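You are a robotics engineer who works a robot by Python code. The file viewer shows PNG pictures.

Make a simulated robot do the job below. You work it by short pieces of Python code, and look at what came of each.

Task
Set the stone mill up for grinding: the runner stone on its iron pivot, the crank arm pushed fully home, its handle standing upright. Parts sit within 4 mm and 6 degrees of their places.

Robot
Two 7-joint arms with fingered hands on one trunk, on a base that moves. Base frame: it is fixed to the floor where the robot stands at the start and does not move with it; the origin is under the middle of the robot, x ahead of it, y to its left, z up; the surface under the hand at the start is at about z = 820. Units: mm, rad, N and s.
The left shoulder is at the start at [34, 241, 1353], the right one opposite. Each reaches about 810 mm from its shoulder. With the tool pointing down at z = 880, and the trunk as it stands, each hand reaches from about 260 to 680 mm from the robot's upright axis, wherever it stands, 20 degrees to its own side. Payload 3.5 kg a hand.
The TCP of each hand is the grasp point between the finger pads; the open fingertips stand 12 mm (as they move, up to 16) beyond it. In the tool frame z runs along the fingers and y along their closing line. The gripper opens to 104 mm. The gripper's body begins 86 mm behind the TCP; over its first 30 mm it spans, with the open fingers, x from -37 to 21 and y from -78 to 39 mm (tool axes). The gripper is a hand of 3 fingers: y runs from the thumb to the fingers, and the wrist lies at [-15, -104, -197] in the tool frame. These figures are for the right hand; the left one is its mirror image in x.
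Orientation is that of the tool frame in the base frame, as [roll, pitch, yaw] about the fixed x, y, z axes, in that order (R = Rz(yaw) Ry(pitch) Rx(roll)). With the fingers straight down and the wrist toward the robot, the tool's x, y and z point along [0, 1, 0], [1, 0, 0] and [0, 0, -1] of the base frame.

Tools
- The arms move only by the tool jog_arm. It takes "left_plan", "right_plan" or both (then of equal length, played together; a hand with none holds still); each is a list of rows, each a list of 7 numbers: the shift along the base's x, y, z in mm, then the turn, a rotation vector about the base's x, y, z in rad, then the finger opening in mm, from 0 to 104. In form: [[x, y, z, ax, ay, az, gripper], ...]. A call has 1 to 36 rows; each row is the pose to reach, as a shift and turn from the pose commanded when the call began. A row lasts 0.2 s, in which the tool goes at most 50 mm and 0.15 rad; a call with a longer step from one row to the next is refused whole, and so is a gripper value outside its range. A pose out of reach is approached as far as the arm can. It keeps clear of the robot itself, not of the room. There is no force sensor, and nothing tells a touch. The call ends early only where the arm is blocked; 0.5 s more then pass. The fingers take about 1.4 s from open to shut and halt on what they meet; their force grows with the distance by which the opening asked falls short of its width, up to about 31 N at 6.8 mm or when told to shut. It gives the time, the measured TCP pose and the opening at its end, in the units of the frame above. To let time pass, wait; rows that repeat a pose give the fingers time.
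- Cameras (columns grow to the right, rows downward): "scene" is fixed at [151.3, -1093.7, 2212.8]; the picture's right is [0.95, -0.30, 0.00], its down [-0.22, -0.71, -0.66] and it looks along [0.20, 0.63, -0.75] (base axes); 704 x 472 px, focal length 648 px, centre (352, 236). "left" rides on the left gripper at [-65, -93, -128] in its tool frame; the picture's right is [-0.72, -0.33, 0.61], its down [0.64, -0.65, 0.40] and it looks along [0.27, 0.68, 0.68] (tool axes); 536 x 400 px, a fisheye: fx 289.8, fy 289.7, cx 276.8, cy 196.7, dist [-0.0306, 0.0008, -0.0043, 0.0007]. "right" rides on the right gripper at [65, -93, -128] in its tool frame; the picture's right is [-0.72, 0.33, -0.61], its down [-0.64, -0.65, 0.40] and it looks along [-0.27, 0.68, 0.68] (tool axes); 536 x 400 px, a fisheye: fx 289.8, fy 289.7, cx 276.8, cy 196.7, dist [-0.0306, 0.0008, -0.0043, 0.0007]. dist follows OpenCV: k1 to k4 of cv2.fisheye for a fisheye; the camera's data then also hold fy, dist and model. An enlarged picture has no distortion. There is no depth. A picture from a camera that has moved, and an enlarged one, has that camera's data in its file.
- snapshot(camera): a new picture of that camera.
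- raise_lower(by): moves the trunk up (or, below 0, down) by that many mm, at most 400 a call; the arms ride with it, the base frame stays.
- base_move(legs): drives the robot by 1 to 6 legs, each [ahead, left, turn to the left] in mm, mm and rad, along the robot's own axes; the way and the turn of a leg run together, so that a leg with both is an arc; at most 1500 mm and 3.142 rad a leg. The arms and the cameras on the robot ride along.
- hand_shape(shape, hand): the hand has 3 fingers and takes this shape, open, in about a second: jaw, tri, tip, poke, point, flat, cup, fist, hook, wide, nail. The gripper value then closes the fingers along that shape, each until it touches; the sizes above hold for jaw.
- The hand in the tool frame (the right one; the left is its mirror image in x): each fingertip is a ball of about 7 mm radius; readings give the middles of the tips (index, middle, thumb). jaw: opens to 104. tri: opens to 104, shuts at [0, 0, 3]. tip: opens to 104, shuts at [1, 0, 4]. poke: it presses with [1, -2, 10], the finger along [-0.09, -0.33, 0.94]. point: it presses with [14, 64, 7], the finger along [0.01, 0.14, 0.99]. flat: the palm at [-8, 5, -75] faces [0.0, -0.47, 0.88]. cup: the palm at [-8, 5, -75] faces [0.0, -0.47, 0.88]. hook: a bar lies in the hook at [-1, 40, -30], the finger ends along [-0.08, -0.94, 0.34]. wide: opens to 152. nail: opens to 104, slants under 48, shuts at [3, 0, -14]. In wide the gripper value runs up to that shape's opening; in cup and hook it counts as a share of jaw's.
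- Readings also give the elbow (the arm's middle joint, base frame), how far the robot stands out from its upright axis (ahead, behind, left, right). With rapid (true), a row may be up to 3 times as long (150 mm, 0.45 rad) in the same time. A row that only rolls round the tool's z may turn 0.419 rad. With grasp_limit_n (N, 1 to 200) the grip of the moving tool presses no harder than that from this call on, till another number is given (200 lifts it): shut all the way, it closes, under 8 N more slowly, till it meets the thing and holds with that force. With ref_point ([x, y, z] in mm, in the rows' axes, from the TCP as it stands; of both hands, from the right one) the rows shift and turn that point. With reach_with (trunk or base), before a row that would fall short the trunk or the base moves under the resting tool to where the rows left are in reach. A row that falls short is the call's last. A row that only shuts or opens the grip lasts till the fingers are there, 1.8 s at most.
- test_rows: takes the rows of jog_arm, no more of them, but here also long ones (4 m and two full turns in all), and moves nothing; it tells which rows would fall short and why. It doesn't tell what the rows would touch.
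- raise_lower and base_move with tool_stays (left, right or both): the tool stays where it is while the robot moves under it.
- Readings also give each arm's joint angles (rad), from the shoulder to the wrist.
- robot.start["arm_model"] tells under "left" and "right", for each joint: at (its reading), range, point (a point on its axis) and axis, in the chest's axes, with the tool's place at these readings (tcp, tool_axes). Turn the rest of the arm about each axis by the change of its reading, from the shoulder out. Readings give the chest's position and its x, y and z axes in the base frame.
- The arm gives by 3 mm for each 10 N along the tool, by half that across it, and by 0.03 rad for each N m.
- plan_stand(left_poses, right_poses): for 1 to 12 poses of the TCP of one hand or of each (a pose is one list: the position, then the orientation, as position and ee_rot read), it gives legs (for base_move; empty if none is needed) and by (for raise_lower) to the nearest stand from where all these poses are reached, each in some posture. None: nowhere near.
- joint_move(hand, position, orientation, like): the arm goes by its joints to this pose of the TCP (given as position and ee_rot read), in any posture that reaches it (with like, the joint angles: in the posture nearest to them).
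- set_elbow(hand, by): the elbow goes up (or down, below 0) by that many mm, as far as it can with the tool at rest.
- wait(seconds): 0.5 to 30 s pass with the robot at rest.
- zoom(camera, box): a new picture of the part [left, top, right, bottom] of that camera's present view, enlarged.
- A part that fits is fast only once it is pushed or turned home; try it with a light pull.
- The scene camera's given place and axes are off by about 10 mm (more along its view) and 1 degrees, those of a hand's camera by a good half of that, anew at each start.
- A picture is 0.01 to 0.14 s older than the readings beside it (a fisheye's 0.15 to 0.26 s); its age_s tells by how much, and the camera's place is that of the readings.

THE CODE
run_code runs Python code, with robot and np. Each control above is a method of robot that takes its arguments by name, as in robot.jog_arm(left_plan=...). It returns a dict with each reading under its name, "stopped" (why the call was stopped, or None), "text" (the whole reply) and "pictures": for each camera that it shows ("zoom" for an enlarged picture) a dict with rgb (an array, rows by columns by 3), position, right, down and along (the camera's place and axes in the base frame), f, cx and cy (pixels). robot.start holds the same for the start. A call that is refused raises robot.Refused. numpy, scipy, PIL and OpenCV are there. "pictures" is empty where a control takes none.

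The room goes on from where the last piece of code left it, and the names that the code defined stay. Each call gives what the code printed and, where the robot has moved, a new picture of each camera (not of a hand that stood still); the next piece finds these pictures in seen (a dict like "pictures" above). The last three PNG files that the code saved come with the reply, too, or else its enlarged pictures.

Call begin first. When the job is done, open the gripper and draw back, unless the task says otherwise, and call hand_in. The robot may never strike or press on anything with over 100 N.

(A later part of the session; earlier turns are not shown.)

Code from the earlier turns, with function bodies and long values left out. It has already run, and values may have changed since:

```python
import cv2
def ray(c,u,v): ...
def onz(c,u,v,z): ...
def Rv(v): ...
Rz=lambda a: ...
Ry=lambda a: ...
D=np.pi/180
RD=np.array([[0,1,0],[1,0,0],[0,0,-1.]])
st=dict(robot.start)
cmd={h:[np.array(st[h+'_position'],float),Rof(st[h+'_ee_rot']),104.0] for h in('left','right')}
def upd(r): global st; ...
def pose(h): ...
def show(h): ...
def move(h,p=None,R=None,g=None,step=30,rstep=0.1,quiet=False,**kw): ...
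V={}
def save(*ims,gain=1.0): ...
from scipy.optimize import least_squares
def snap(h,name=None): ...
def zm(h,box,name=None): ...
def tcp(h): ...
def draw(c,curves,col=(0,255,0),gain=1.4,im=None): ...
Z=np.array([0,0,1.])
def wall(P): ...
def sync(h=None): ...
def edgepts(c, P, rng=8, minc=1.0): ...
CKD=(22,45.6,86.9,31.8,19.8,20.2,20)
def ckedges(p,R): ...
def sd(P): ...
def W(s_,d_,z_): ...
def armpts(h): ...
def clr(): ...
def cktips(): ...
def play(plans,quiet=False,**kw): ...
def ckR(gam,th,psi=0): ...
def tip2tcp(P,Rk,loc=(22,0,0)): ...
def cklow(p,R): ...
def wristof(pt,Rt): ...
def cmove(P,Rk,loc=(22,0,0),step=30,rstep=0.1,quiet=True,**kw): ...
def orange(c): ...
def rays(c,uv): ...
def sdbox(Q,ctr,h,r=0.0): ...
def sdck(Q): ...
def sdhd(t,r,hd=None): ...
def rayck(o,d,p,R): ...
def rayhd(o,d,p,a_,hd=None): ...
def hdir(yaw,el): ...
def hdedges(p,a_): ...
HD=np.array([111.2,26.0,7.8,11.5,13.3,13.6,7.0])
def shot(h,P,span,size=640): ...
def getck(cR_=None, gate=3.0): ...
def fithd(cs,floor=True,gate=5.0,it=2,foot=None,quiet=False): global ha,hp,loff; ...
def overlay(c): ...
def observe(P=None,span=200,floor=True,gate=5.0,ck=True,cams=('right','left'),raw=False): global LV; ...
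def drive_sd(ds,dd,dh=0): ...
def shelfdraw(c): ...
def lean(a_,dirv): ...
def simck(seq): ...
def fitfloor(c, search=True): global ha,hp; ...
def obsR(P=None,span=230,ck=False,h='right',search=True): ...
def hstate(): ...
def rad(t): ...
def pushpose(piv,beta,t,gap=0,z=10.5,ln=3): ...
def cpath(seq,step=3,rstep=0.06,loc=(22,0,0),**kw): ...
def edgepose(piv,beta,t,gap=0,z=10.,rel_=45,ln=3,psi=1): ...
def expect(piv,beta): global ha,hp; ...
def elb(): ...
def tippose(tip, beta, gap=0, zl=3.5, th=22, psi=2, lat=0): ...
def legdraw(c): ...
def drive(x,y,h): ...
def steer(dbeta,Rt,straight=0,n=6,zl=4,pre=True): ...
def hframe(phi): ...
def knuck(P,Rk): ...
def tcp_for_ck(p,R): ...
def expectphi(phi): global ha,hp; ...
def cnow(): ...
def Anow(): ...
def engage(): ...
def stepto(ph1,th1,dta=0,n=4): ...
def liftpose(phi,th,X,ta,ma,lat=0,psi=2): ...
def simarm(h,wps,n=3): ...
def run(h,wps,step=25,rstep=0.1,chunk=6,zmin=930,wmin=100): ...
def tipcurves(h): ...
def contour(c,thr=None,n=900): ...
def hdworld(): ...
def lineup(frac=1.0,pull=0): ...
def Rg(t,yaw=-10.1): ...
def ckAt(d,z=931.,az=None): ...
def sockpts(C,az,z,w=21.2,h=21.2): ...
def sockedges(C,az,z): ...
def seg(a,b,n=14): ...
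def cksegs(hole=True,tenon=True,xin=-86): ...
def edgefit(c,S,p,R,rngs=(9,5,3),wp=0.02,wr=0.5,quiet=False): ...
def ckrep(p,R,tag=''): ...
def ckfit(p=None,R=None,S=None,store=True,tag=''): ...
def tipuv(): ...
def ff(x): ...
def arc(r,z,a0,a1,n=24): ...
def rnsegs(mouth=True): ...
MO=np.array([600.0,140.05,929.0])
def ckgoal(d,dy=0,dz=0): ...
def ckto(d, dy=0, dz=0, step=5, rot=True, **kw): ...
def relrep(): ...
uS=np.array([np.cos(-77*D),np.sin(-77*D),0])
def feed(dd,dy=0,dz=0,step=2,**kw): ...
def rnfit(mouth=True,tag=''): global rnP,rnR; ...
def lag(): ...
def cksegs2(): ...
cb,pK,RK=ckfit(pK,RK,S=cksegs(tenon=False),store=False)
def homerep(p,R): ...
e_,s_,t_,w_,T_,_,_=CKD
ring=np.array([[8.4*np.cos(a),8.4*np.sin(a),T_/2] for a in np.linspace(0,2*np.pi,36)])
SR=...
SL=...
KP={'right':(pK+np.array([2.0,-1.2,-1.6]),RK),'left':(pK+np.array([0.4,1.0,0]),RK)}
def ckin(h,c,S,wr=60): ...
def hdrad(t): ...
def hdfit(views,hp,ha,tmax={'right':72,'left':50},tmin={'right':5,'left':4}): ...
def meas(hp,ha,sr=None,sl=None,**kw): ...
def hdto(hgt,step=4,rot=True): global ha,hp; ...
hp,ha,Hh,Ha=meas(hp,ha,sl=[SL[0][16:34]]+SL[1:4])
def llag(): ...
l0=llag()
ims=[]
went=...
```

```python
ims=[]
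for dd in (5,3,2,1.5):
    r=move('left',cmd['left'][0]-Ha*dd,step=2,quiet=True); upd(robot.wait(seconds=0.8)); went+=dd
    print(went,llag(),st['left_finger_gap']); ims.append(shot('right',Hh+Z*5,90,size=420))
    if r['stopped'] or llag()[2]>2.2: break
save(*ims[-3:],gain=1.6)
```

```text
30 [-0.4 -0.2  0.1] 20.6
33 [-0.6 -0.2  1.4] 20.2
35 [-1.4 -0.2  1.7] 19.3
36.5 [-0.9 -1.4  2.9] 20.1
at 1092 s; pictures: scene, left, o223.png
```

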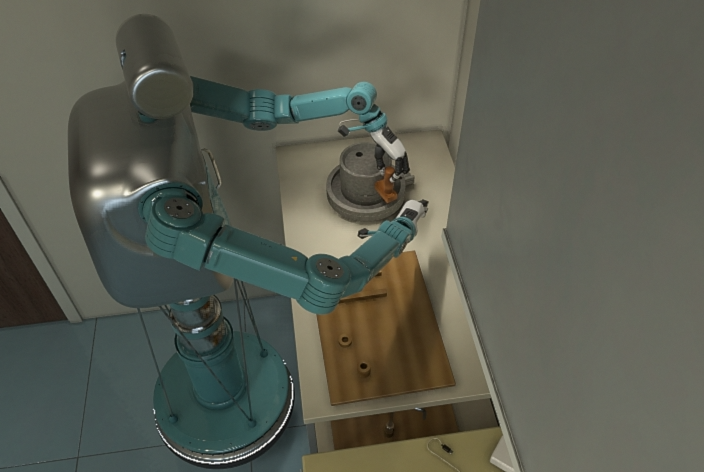

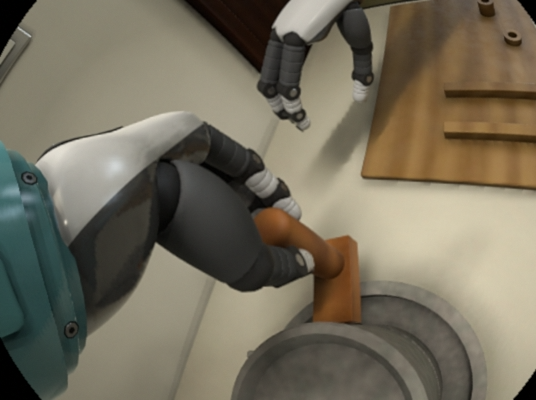

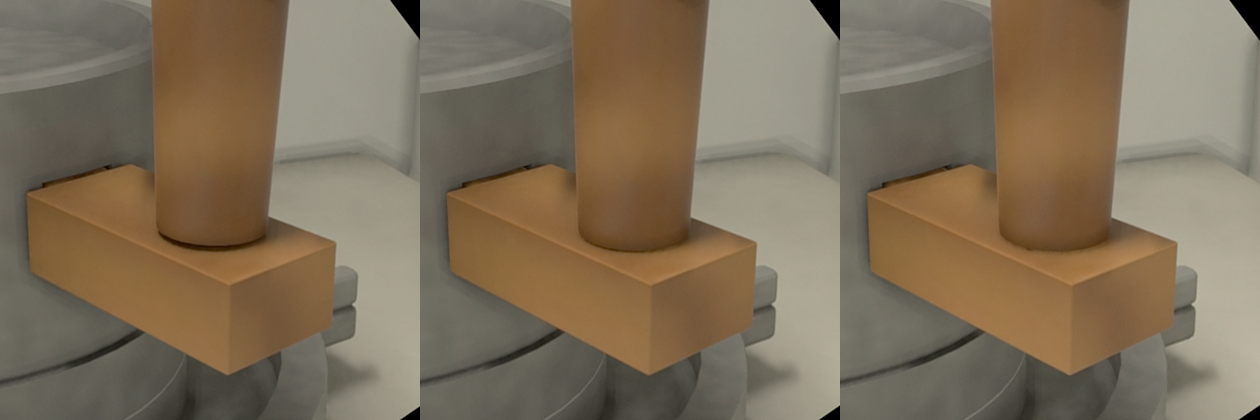

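```python
move('left',cmd['left'][0]+Ha*1.5,quiet=True); upd(robot.wait(seconds=0.5))
for g in (30,42,64):
    move('left',g=g,quiet=True); upd(robot.wait(seconds=0.5))
print(st['left_finger_gap'],st['left_fingertips'])
c=shot('right',Hh+Z*40,170)
ok=run('left',[(cmd['left'][0]+Z*65,None)],step=10,wmin=120); upd(robot.wait(seconds=1.0)); show('left')
c2=shot('right',Hh+Z*40,170)
save(c,c2,gain=1.6)
```

```text
64.4 [[-9.1, 39.5, 3.0], [8.6, 38.3, 3.9], [0.0, -40.1, 4.2]]
left pos [ 610.9   96.6 1068.5] err [ 0.09   0.875 -0.829] roterr [0.271 0.232 0.253] gap 64.4 q [1.061, 0.161, -0.562, 1.22, 0.86, -1.445, -0.3] elb [331.5, 303.2, 1163.0]
at 1100 s; pictures: scene, left, o224.png
```

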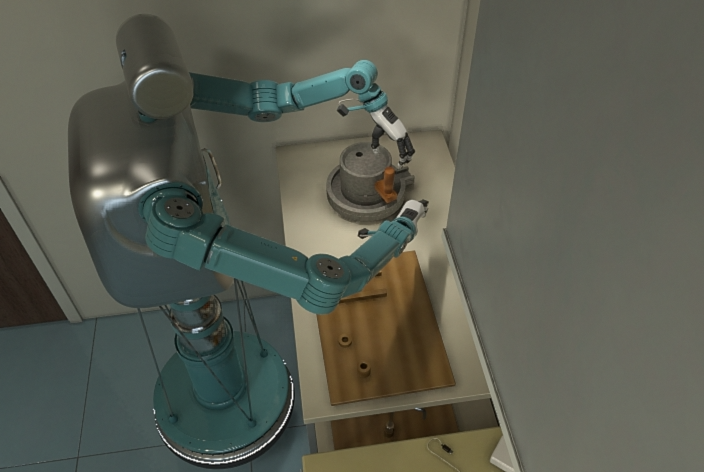

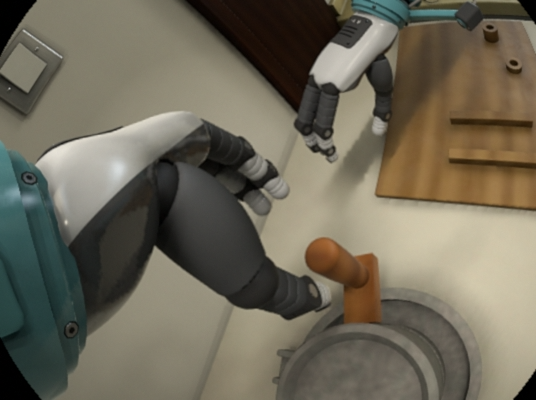

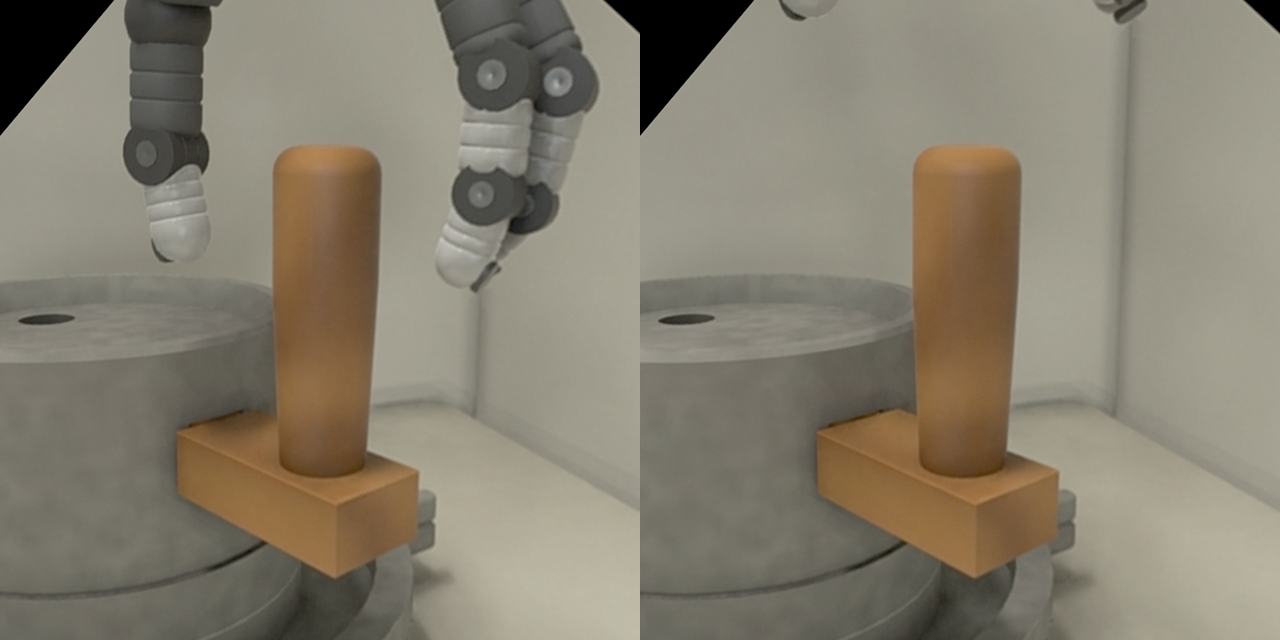

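```python
Rlv=Rz(-38*D)@Ry(-25*D)@RD
wl=[(np.array([540,110,1085.]),Rz(-45*D)@RD),(np.array([450,130,1040.]),Rz(-40*D)@Ry(-15*D)@RD),(np.array([420,160,960.]),Rlv)]
print(simarm('left',wl))
```

```text
left tcp [ 540.  110. 1085.] e 0 elb [ 296.  338. 1125.] wr [ 477.  195. 1282.] cam [ 428.  130. 1213.] wall 192 q [ 0.88  0.28 -0.55  1.73  0.79 -1.6  -0.02]
   left tcp [ 450.  130. 1040.] e 0 elb [ 167.  393. 1050.] wr [ 343.  239. 1204.] cam [ 314.  159. 1140.] wall 160 q [ 0.35  0.47 -0.42  2.26  0.62 -1.33  0.08]
   left tcp [420. 160. 960.] e 0 elb [  54.  425. 1047.] wr [ 289.  282. 1095.] cam [ 271.  194. 1037.] wall 148 q [-0.08  0.58 -0.33  2.22  0.59 -0.75 -0.09]
True
at 1100 s; pictures: scene
```

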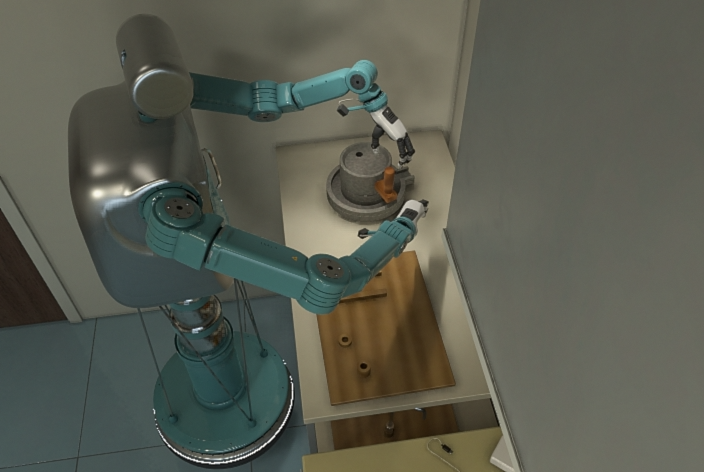

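```python
upd(robot.set_elbow(hand='left',by=-30))
Rlv=Rz(-8*D)@Ry(-18*D)@RD
wl=[(np.array([540,130,1085.]),Rz(-38*D)@RD),(np.array([450,190,1040.]),Rz(-18*D)@Ry(-12*D)@RD),(np.array([425,220,985.]),Rlv)]
print(simarm('left',wl))
ok=run('left',wl,step=20,chunk=2,wmin=130); upd(robot.wait(seconds=0.9)); show('left'); print(ok,wall(st['left_elbow']))
MC=np.array([583,213,930.])
cl=shot('left',MC+np.array([0,-25,10]),300,size=900); cr=shot('right',MC+np.array([5,-20,10]),280,size=900); V['fl']=cl;V['fr']=cr
save(cl,gain=1.7); save(cr,gain=1.7)
```

```text
left tcp [ 540.  130. 1085.] e 0 elb [ 280.  301. 1097.] wr [ 467.  206. 1282.] cam [ 427.  136. 1213.] wall 231 q [ 0.77  0.14 -0.33  1.79  0.56 -1.75 -0.09]
   left tcp [ 450.  190. 1040.] e 0 elb [ 134.  336. 1019.] wr [ 318.  249. 1211.] cam [ 318.  165. 1146.] wall 222 q [ 0.21  0.25 -0.21  2.37  0.28 -1.57  0.12]
   left tcp [425. 220. 985.] e 0 elb [  32.  334. 1012.] wr [ 268.  257. 1140.] cam [ 289.  173. 1078.] wall 242 q [-0.14  0.23 -0.16  2.4   0.05 -1.2   0.18]
True
left pos [425.1 220.3 985. ] err [0.1 0.3 0. ] roterr [ 0.231  0.    -0.124] gap 64.4 q [-0.066, 0.504, -0.321, 2.396, 0.033, -1.189, 0.49] elb [53.6, 404.9, 1036.8]
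True 168.053608
at 1109 s; pictures: scene, left, o225.png, o226.png
```

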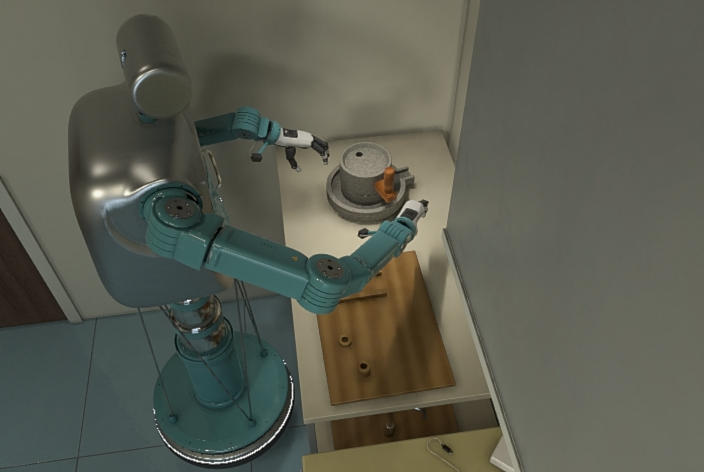

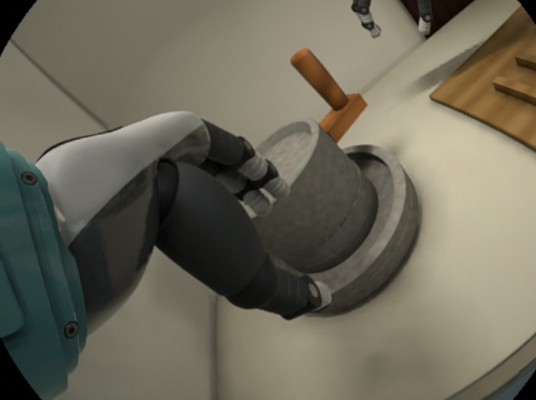

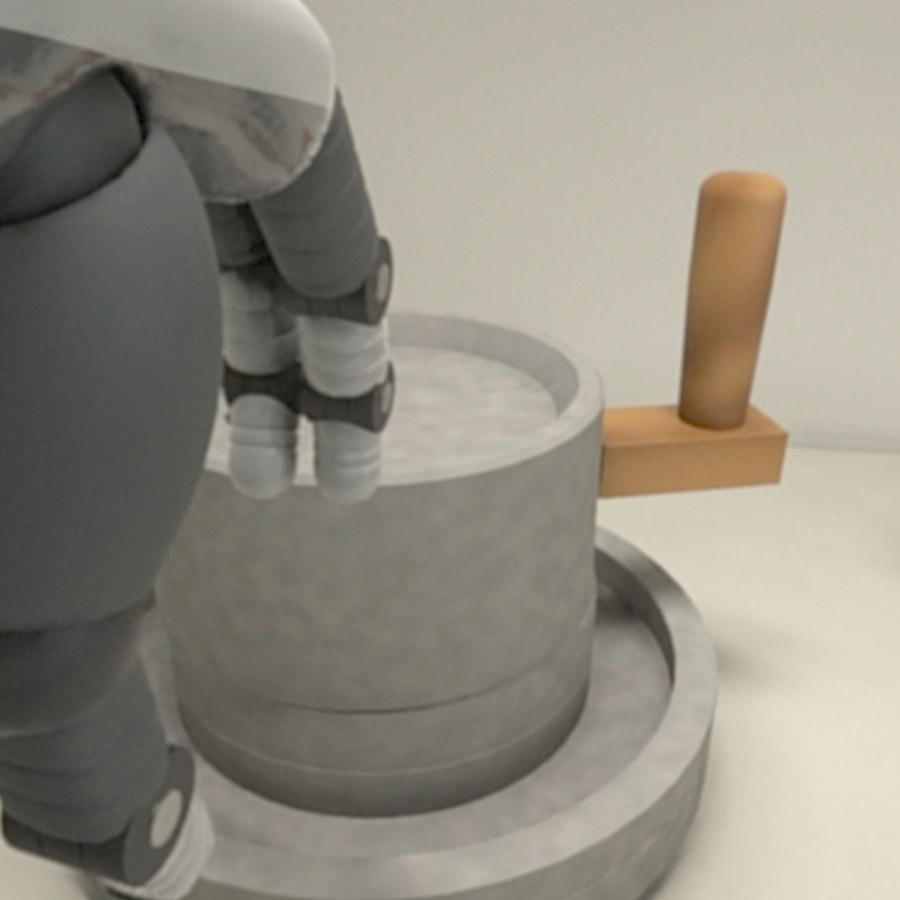

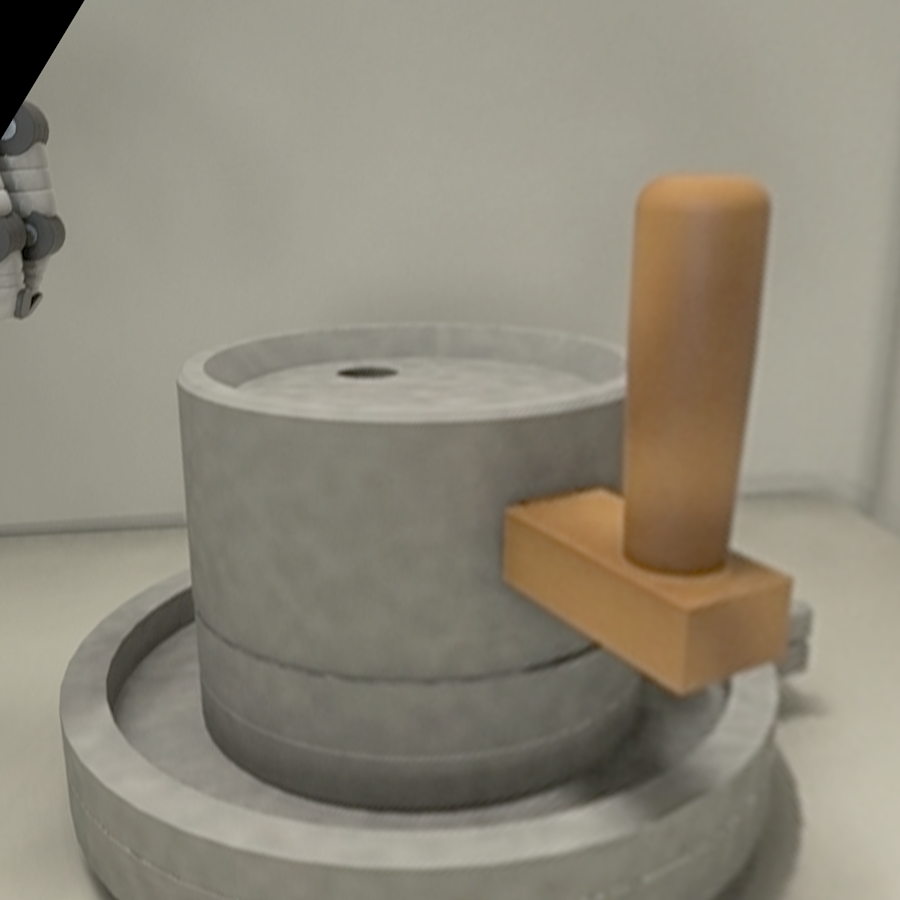

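```python
def silpt(h,sg,z):
    o=np.array(snap(h)['position']); C=np.array([582.7,213.0,z]); d=o-C; d[2]=0; th=np.arccos(75/np.linalg.norm(d)); d/=np.linalg.norm(d)
    return C+75*Rz(sg*th)@d
ims=[shot('left',silpt('left',1,892),50,size=420),shot('right',silpt('right',-1,892),50,size=420),shot('left',MO+uS*3,60,size=420)]
save(*ims,gain=1.8)
cr=shot('right',Hh+Z*40,150); cl=shot('left',Hh+Z*40,150)
KP['left']=(KP['right'][0].copy(),KP['right'][1].copy())
pr,Rr=ckin('right',cr,SR[1:]); pl,Rl=ckin('left',cl,[SR[1],SR[2],SR[6],SR[3]])
off=pr-pl; print('off',off.round(1)); ckrep(pr,Rr,'R')
hp,ha=hdfit([('right',cr,np.zeros(3)),('left',cl,off)],pr+Rr[:,2]*(9.9-26),Rr[:,2].copy(),tmax={'right':100,'left':100},tmin={'right':30,'left':30})
print('handle axis',ha.round(3),'tilt',round(np.degrees(np.arccos(ha[2])),2),'tip in crank',(Rr.T@(hp-pr)).round(1))
save(draw(cr,ckedges(pr,Rr)+hdedges(hp,ha)),draw(dict(cl,position=cl['position']+off),ckedges(pl+off,Rl)+hdedges(hp,ha)))
```

```text
off [ 0.6  0.3 -1.4]
R hole [611.6  96.  928.3] tip [591.2 180.5 930.3] az -76.4 tipdown -1.3 roll 0.2
hd N [48, 48] med 0.19
handle axis [ 0.004 -0.023  1.   ] tilt 1.34 tip in crank [  0.2  -0.1 -16.1]
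at 1109 s; pictures: o227.png, o228.png
```

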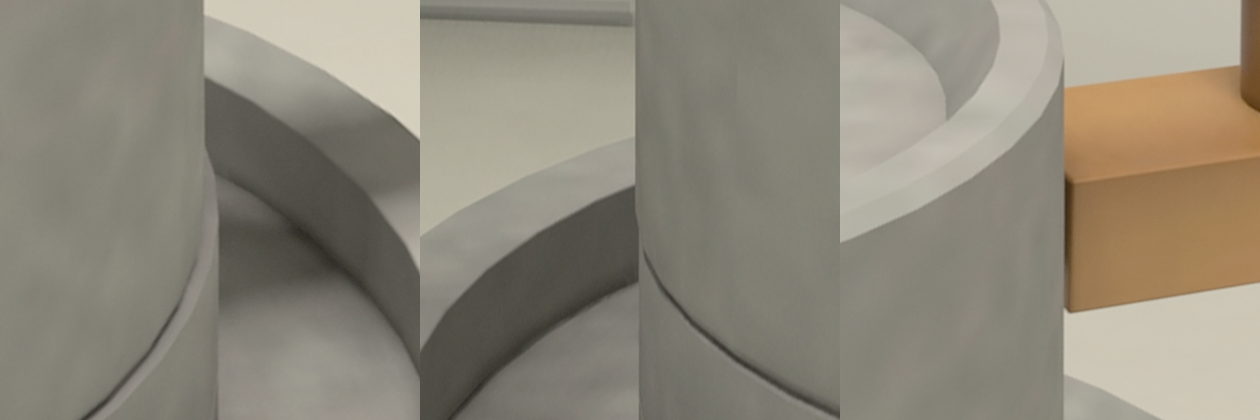

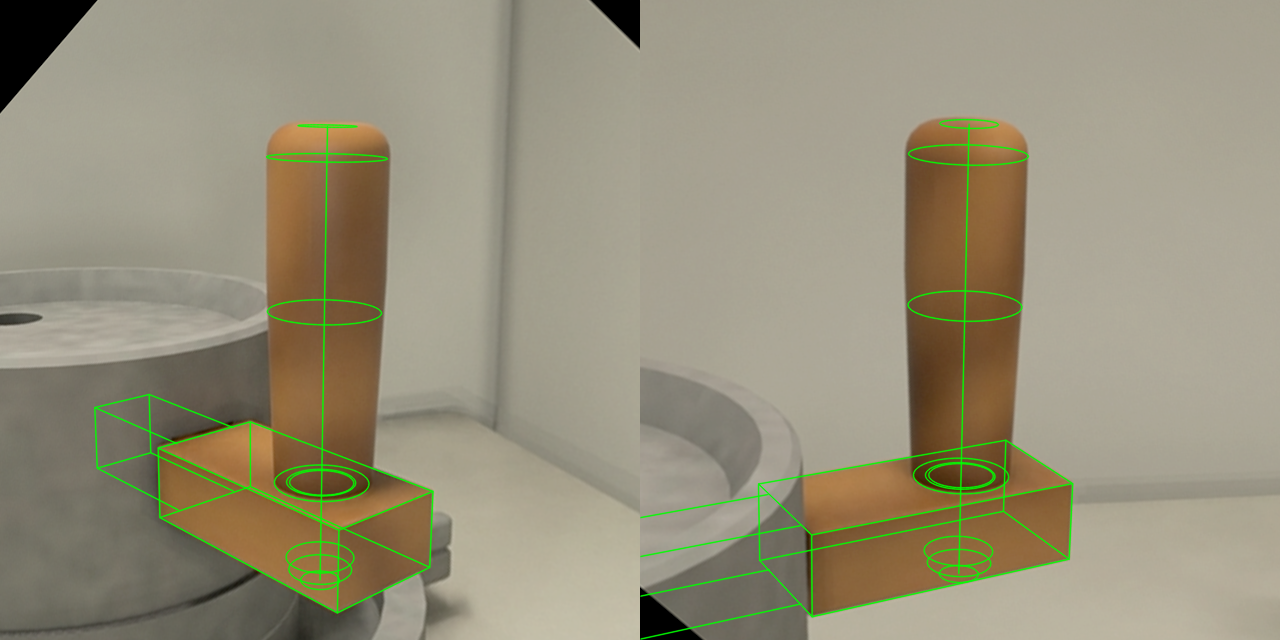

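```python
wr_=[(np.array([590,-120,1010.]),Rz(35*D)@Ry(-20*D)@RD),(np.array([470,-220,1080.]),Rz(20*D)@Ry(-12*D)@RD)]
wl=[(np.array([420,200,1080.]),Rz(-8*D)@Ry(-18*D)@RD)]
okr=simarm('right',wr_); okl=simarm('left',wl)
if okr: print(run('right',wr_,step=25,chunk=3,zmin=980))
if okl: print(run('left',wl,step=20,chunk=2,wmin=120))
move('right',g=90,quiet=True); move('left',g=90,quiet=True)
upd(robot.wait(seconds=5)); show('left'); show('right')
s0=robot.start['pictures']['scene']['rgb']; s1=snap('scene')['rgb']
box=(255,110,525,472)
up=lambda im: cv2.resize(im[box[1]:box[3],box[0]:box[2]],None,fx=2.4,fy=2.4,interpolation=cv2.INTER_CUBIC)
save(up(s0),up(s1),gain=1.4)
z=zm('scene',[315,130,425,235]); save(z,gain=1.4)
```

```text
right tcp [ 590. -120. 1010.] e 0 elb [ 257. -414. 1192.] wr [ 463. -227. 1160.] cam [ 445. -142. 1098.] wall 939 q [ 1.07  0.81 -1.27  1.69  0.82 -0.54  0.44]
   right tcp [ 470. -220. 1080.] e 0 elb [ 159. -496. 1256.] wr [ 341. -283. 1251.] cam [ 337. -199. 1186.] wall 1037 q [ 1.05  1.28 -1.14  2.28  0.79 -0.91  0.82]
   left tcp [ 420.  200. 1080.] e 20 elb [ 233.  509. 1246.] wr [ 288.  235. 1238.] cam [ 284.  153. 1173.] wall 34 q [ 1.29  1.02 -1.51  2.49  0.38 -1.37  1.42]
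left hand would fall short: row 2, 3 (row 2: joint 4 at its end (1 is at the shoulder); short by 12.0 mm and 0.0 rad; the last pose is in reach with the trunk moved by 50.0 mm; with reach_with the robot looks for a place from which the rows are in reach)
left fingertips at the last pose, as now bent
True
left pos [425.1 220.4 984.9] err [ 0.1  0.4 -0.1] roterr [ 0.175  0.008 -0.124] gap 92.3 q [-0.066, 0.504, -0.321, 2.396, 0.033, -1.189, 0.49] elb [53.6, 404.9, 1036.8]
right pos [ 469.2 -221.3 1079.2] err [-0.8 -1.3 -0.8] roterr [-0.139 -0.121  0.123] gap 91.7 q [1.012, 1.293, -1.1, 2.29, 0.789, -0.908, 0.805] elb [156.0, -496.7, 1256.1]
at 1120 s; pictures: scene, right, left, o229.png, o230.png
```

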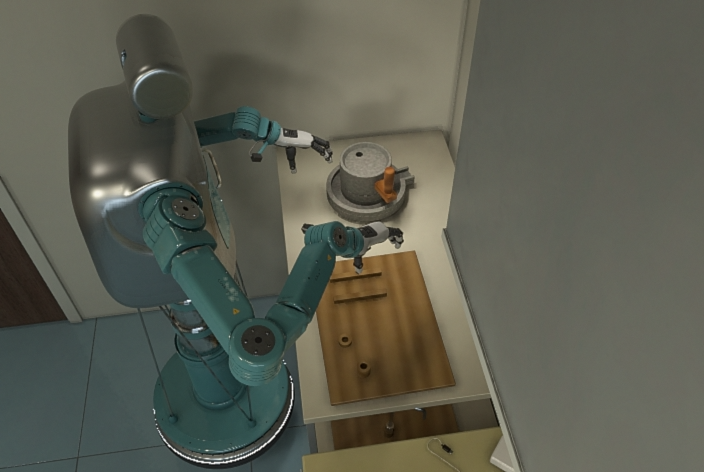

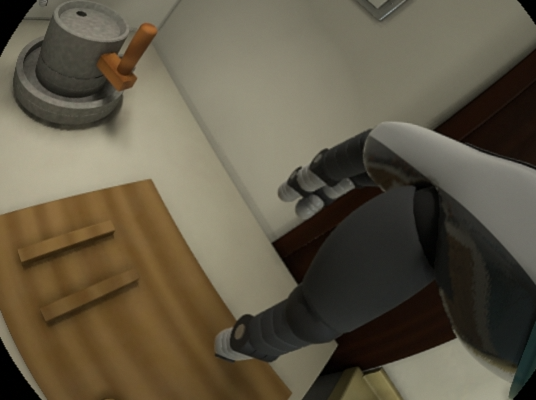

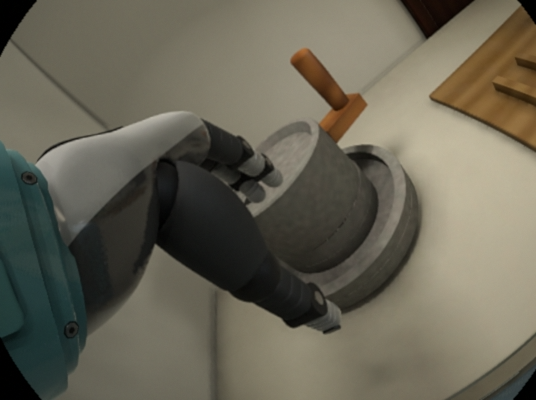

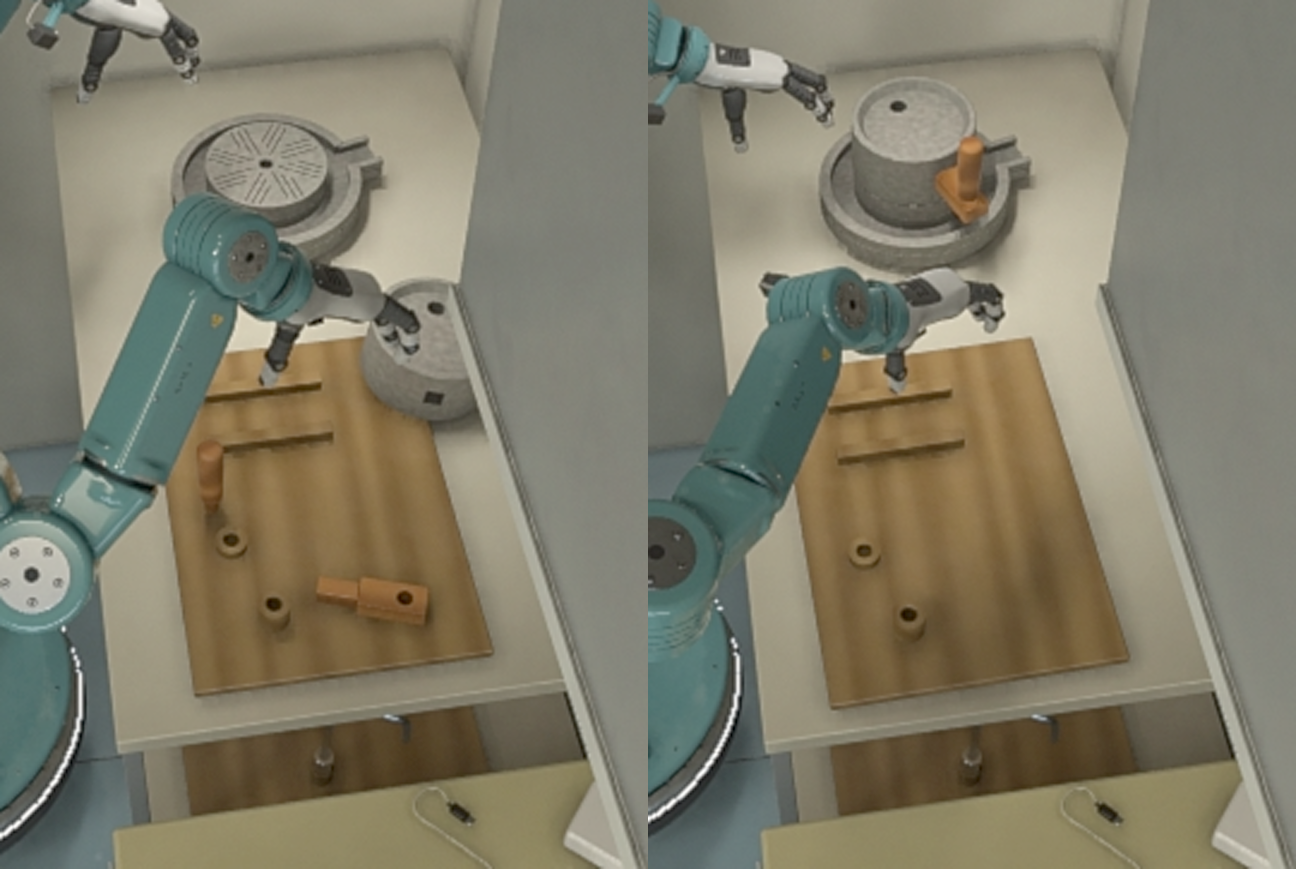

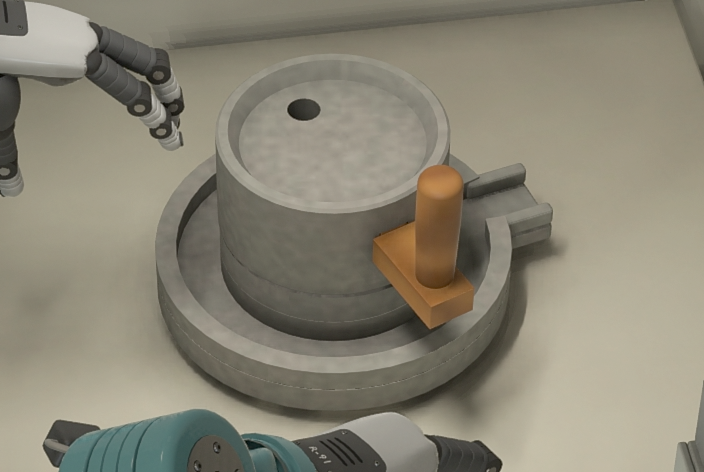

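```python
r=upd(robot.base_move(legs=[[-110,0,0]])); print(r['stopped'],st['robot x, y, heading'])
r=upd(robot.raise_lower(by=50)); print(r['stopped'])
upd(robot.wait(seconds=5)); sync(); show('left'); show('right'); print(wall(st['left_elbow']))
sc=snap('scene')
for a_,b_ in (((318,260),(309,265)),((336,399),(332,404)),((460,382),(455,385))):
    print('board corner moved',(onz(sc,*b_,832)-onz(sc,*a_,832)).round())
cl=shot('left',MC+np.array([0,-25,10]),300); cr=shot('right',MC+np.array([5,-20,10]),300)
save(cl,cr,gain=1.6)
z=zm('scene',[315,130,425,235]); save(z,gain=1.4)
```

```text
None [-89.9, 28.5, 0.001]
None
left pos [ 313.8  221.6 1034.6] err [-1.215  0.364 -0.753] roterr [ 0.037 -0.074 -0.096] gap 92.3 q [-0.093, 0.4, -0.258, 2.372, 0.054, -1.196, 0.367] elb [-68.0, 378.0, 1071.4]
right pos [ 359.3 -220.8 1129.5] err [ 0.689 -0.184  0.087] roterr [ 0.011 -0.017 -0.005] gap 91.7 q [0.679, 1.187, -0.723, 2.26, 0.813, -1.014, 0.665] elb [38.9, -488.1, 1264.4]
215.75045999999995
board corner moved [-28. -10.   0.]
board corner moved [-12.  -9.   0.]
board corner moved [-14.  -4.   0.]
at 1128 s; pictures: scene, right, left, o231.png, o232.png
```

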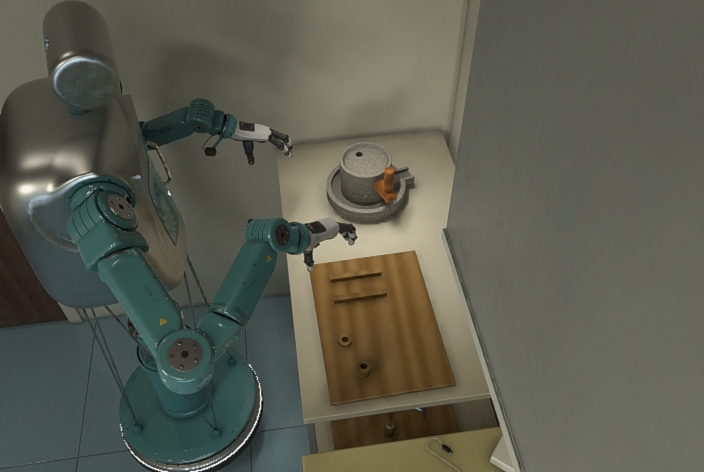

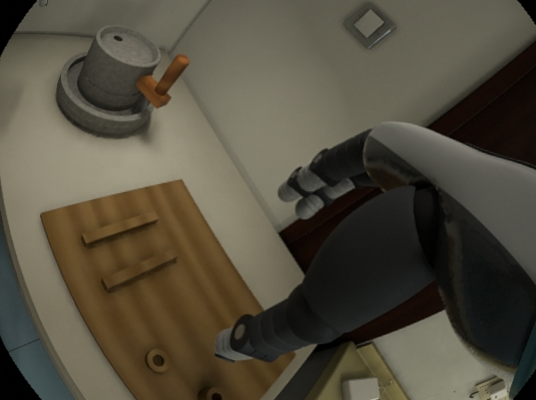

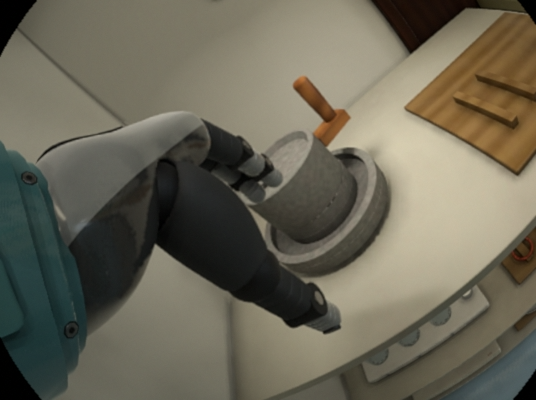

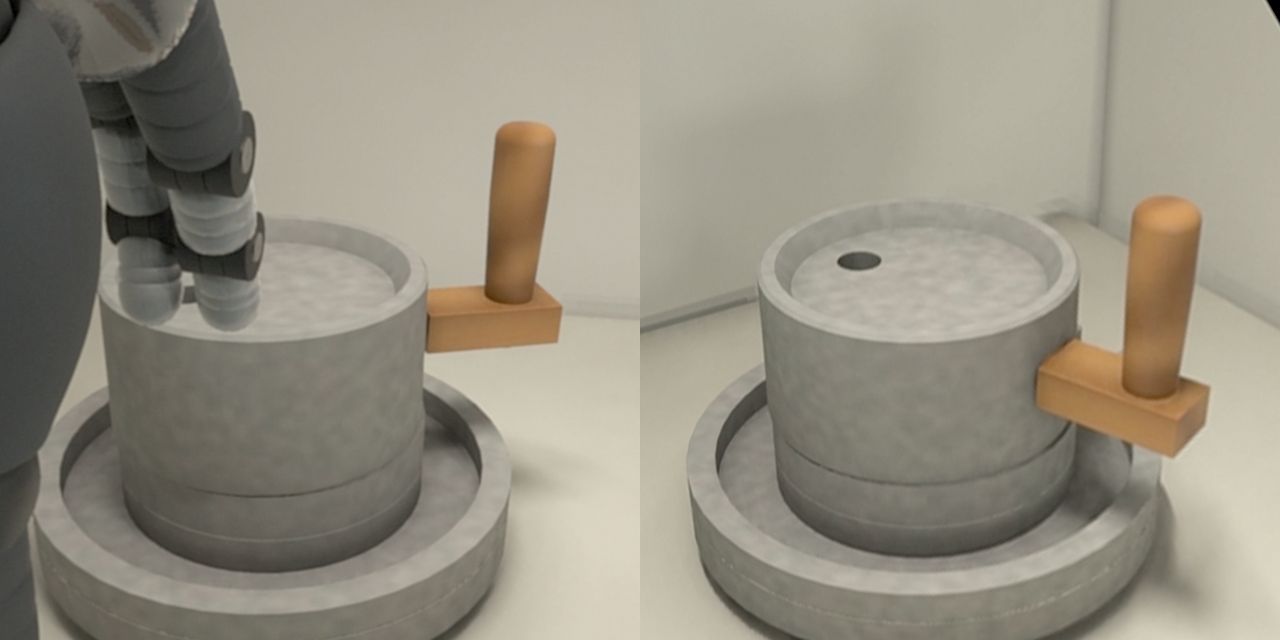

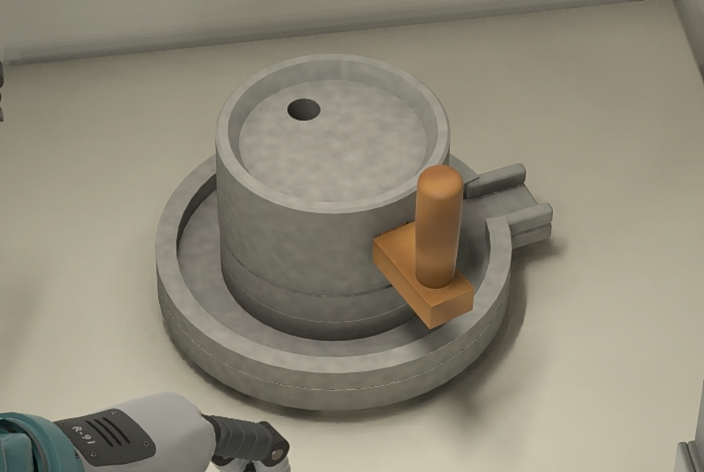

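Request:
hand_in()

```text
Handed in.
```

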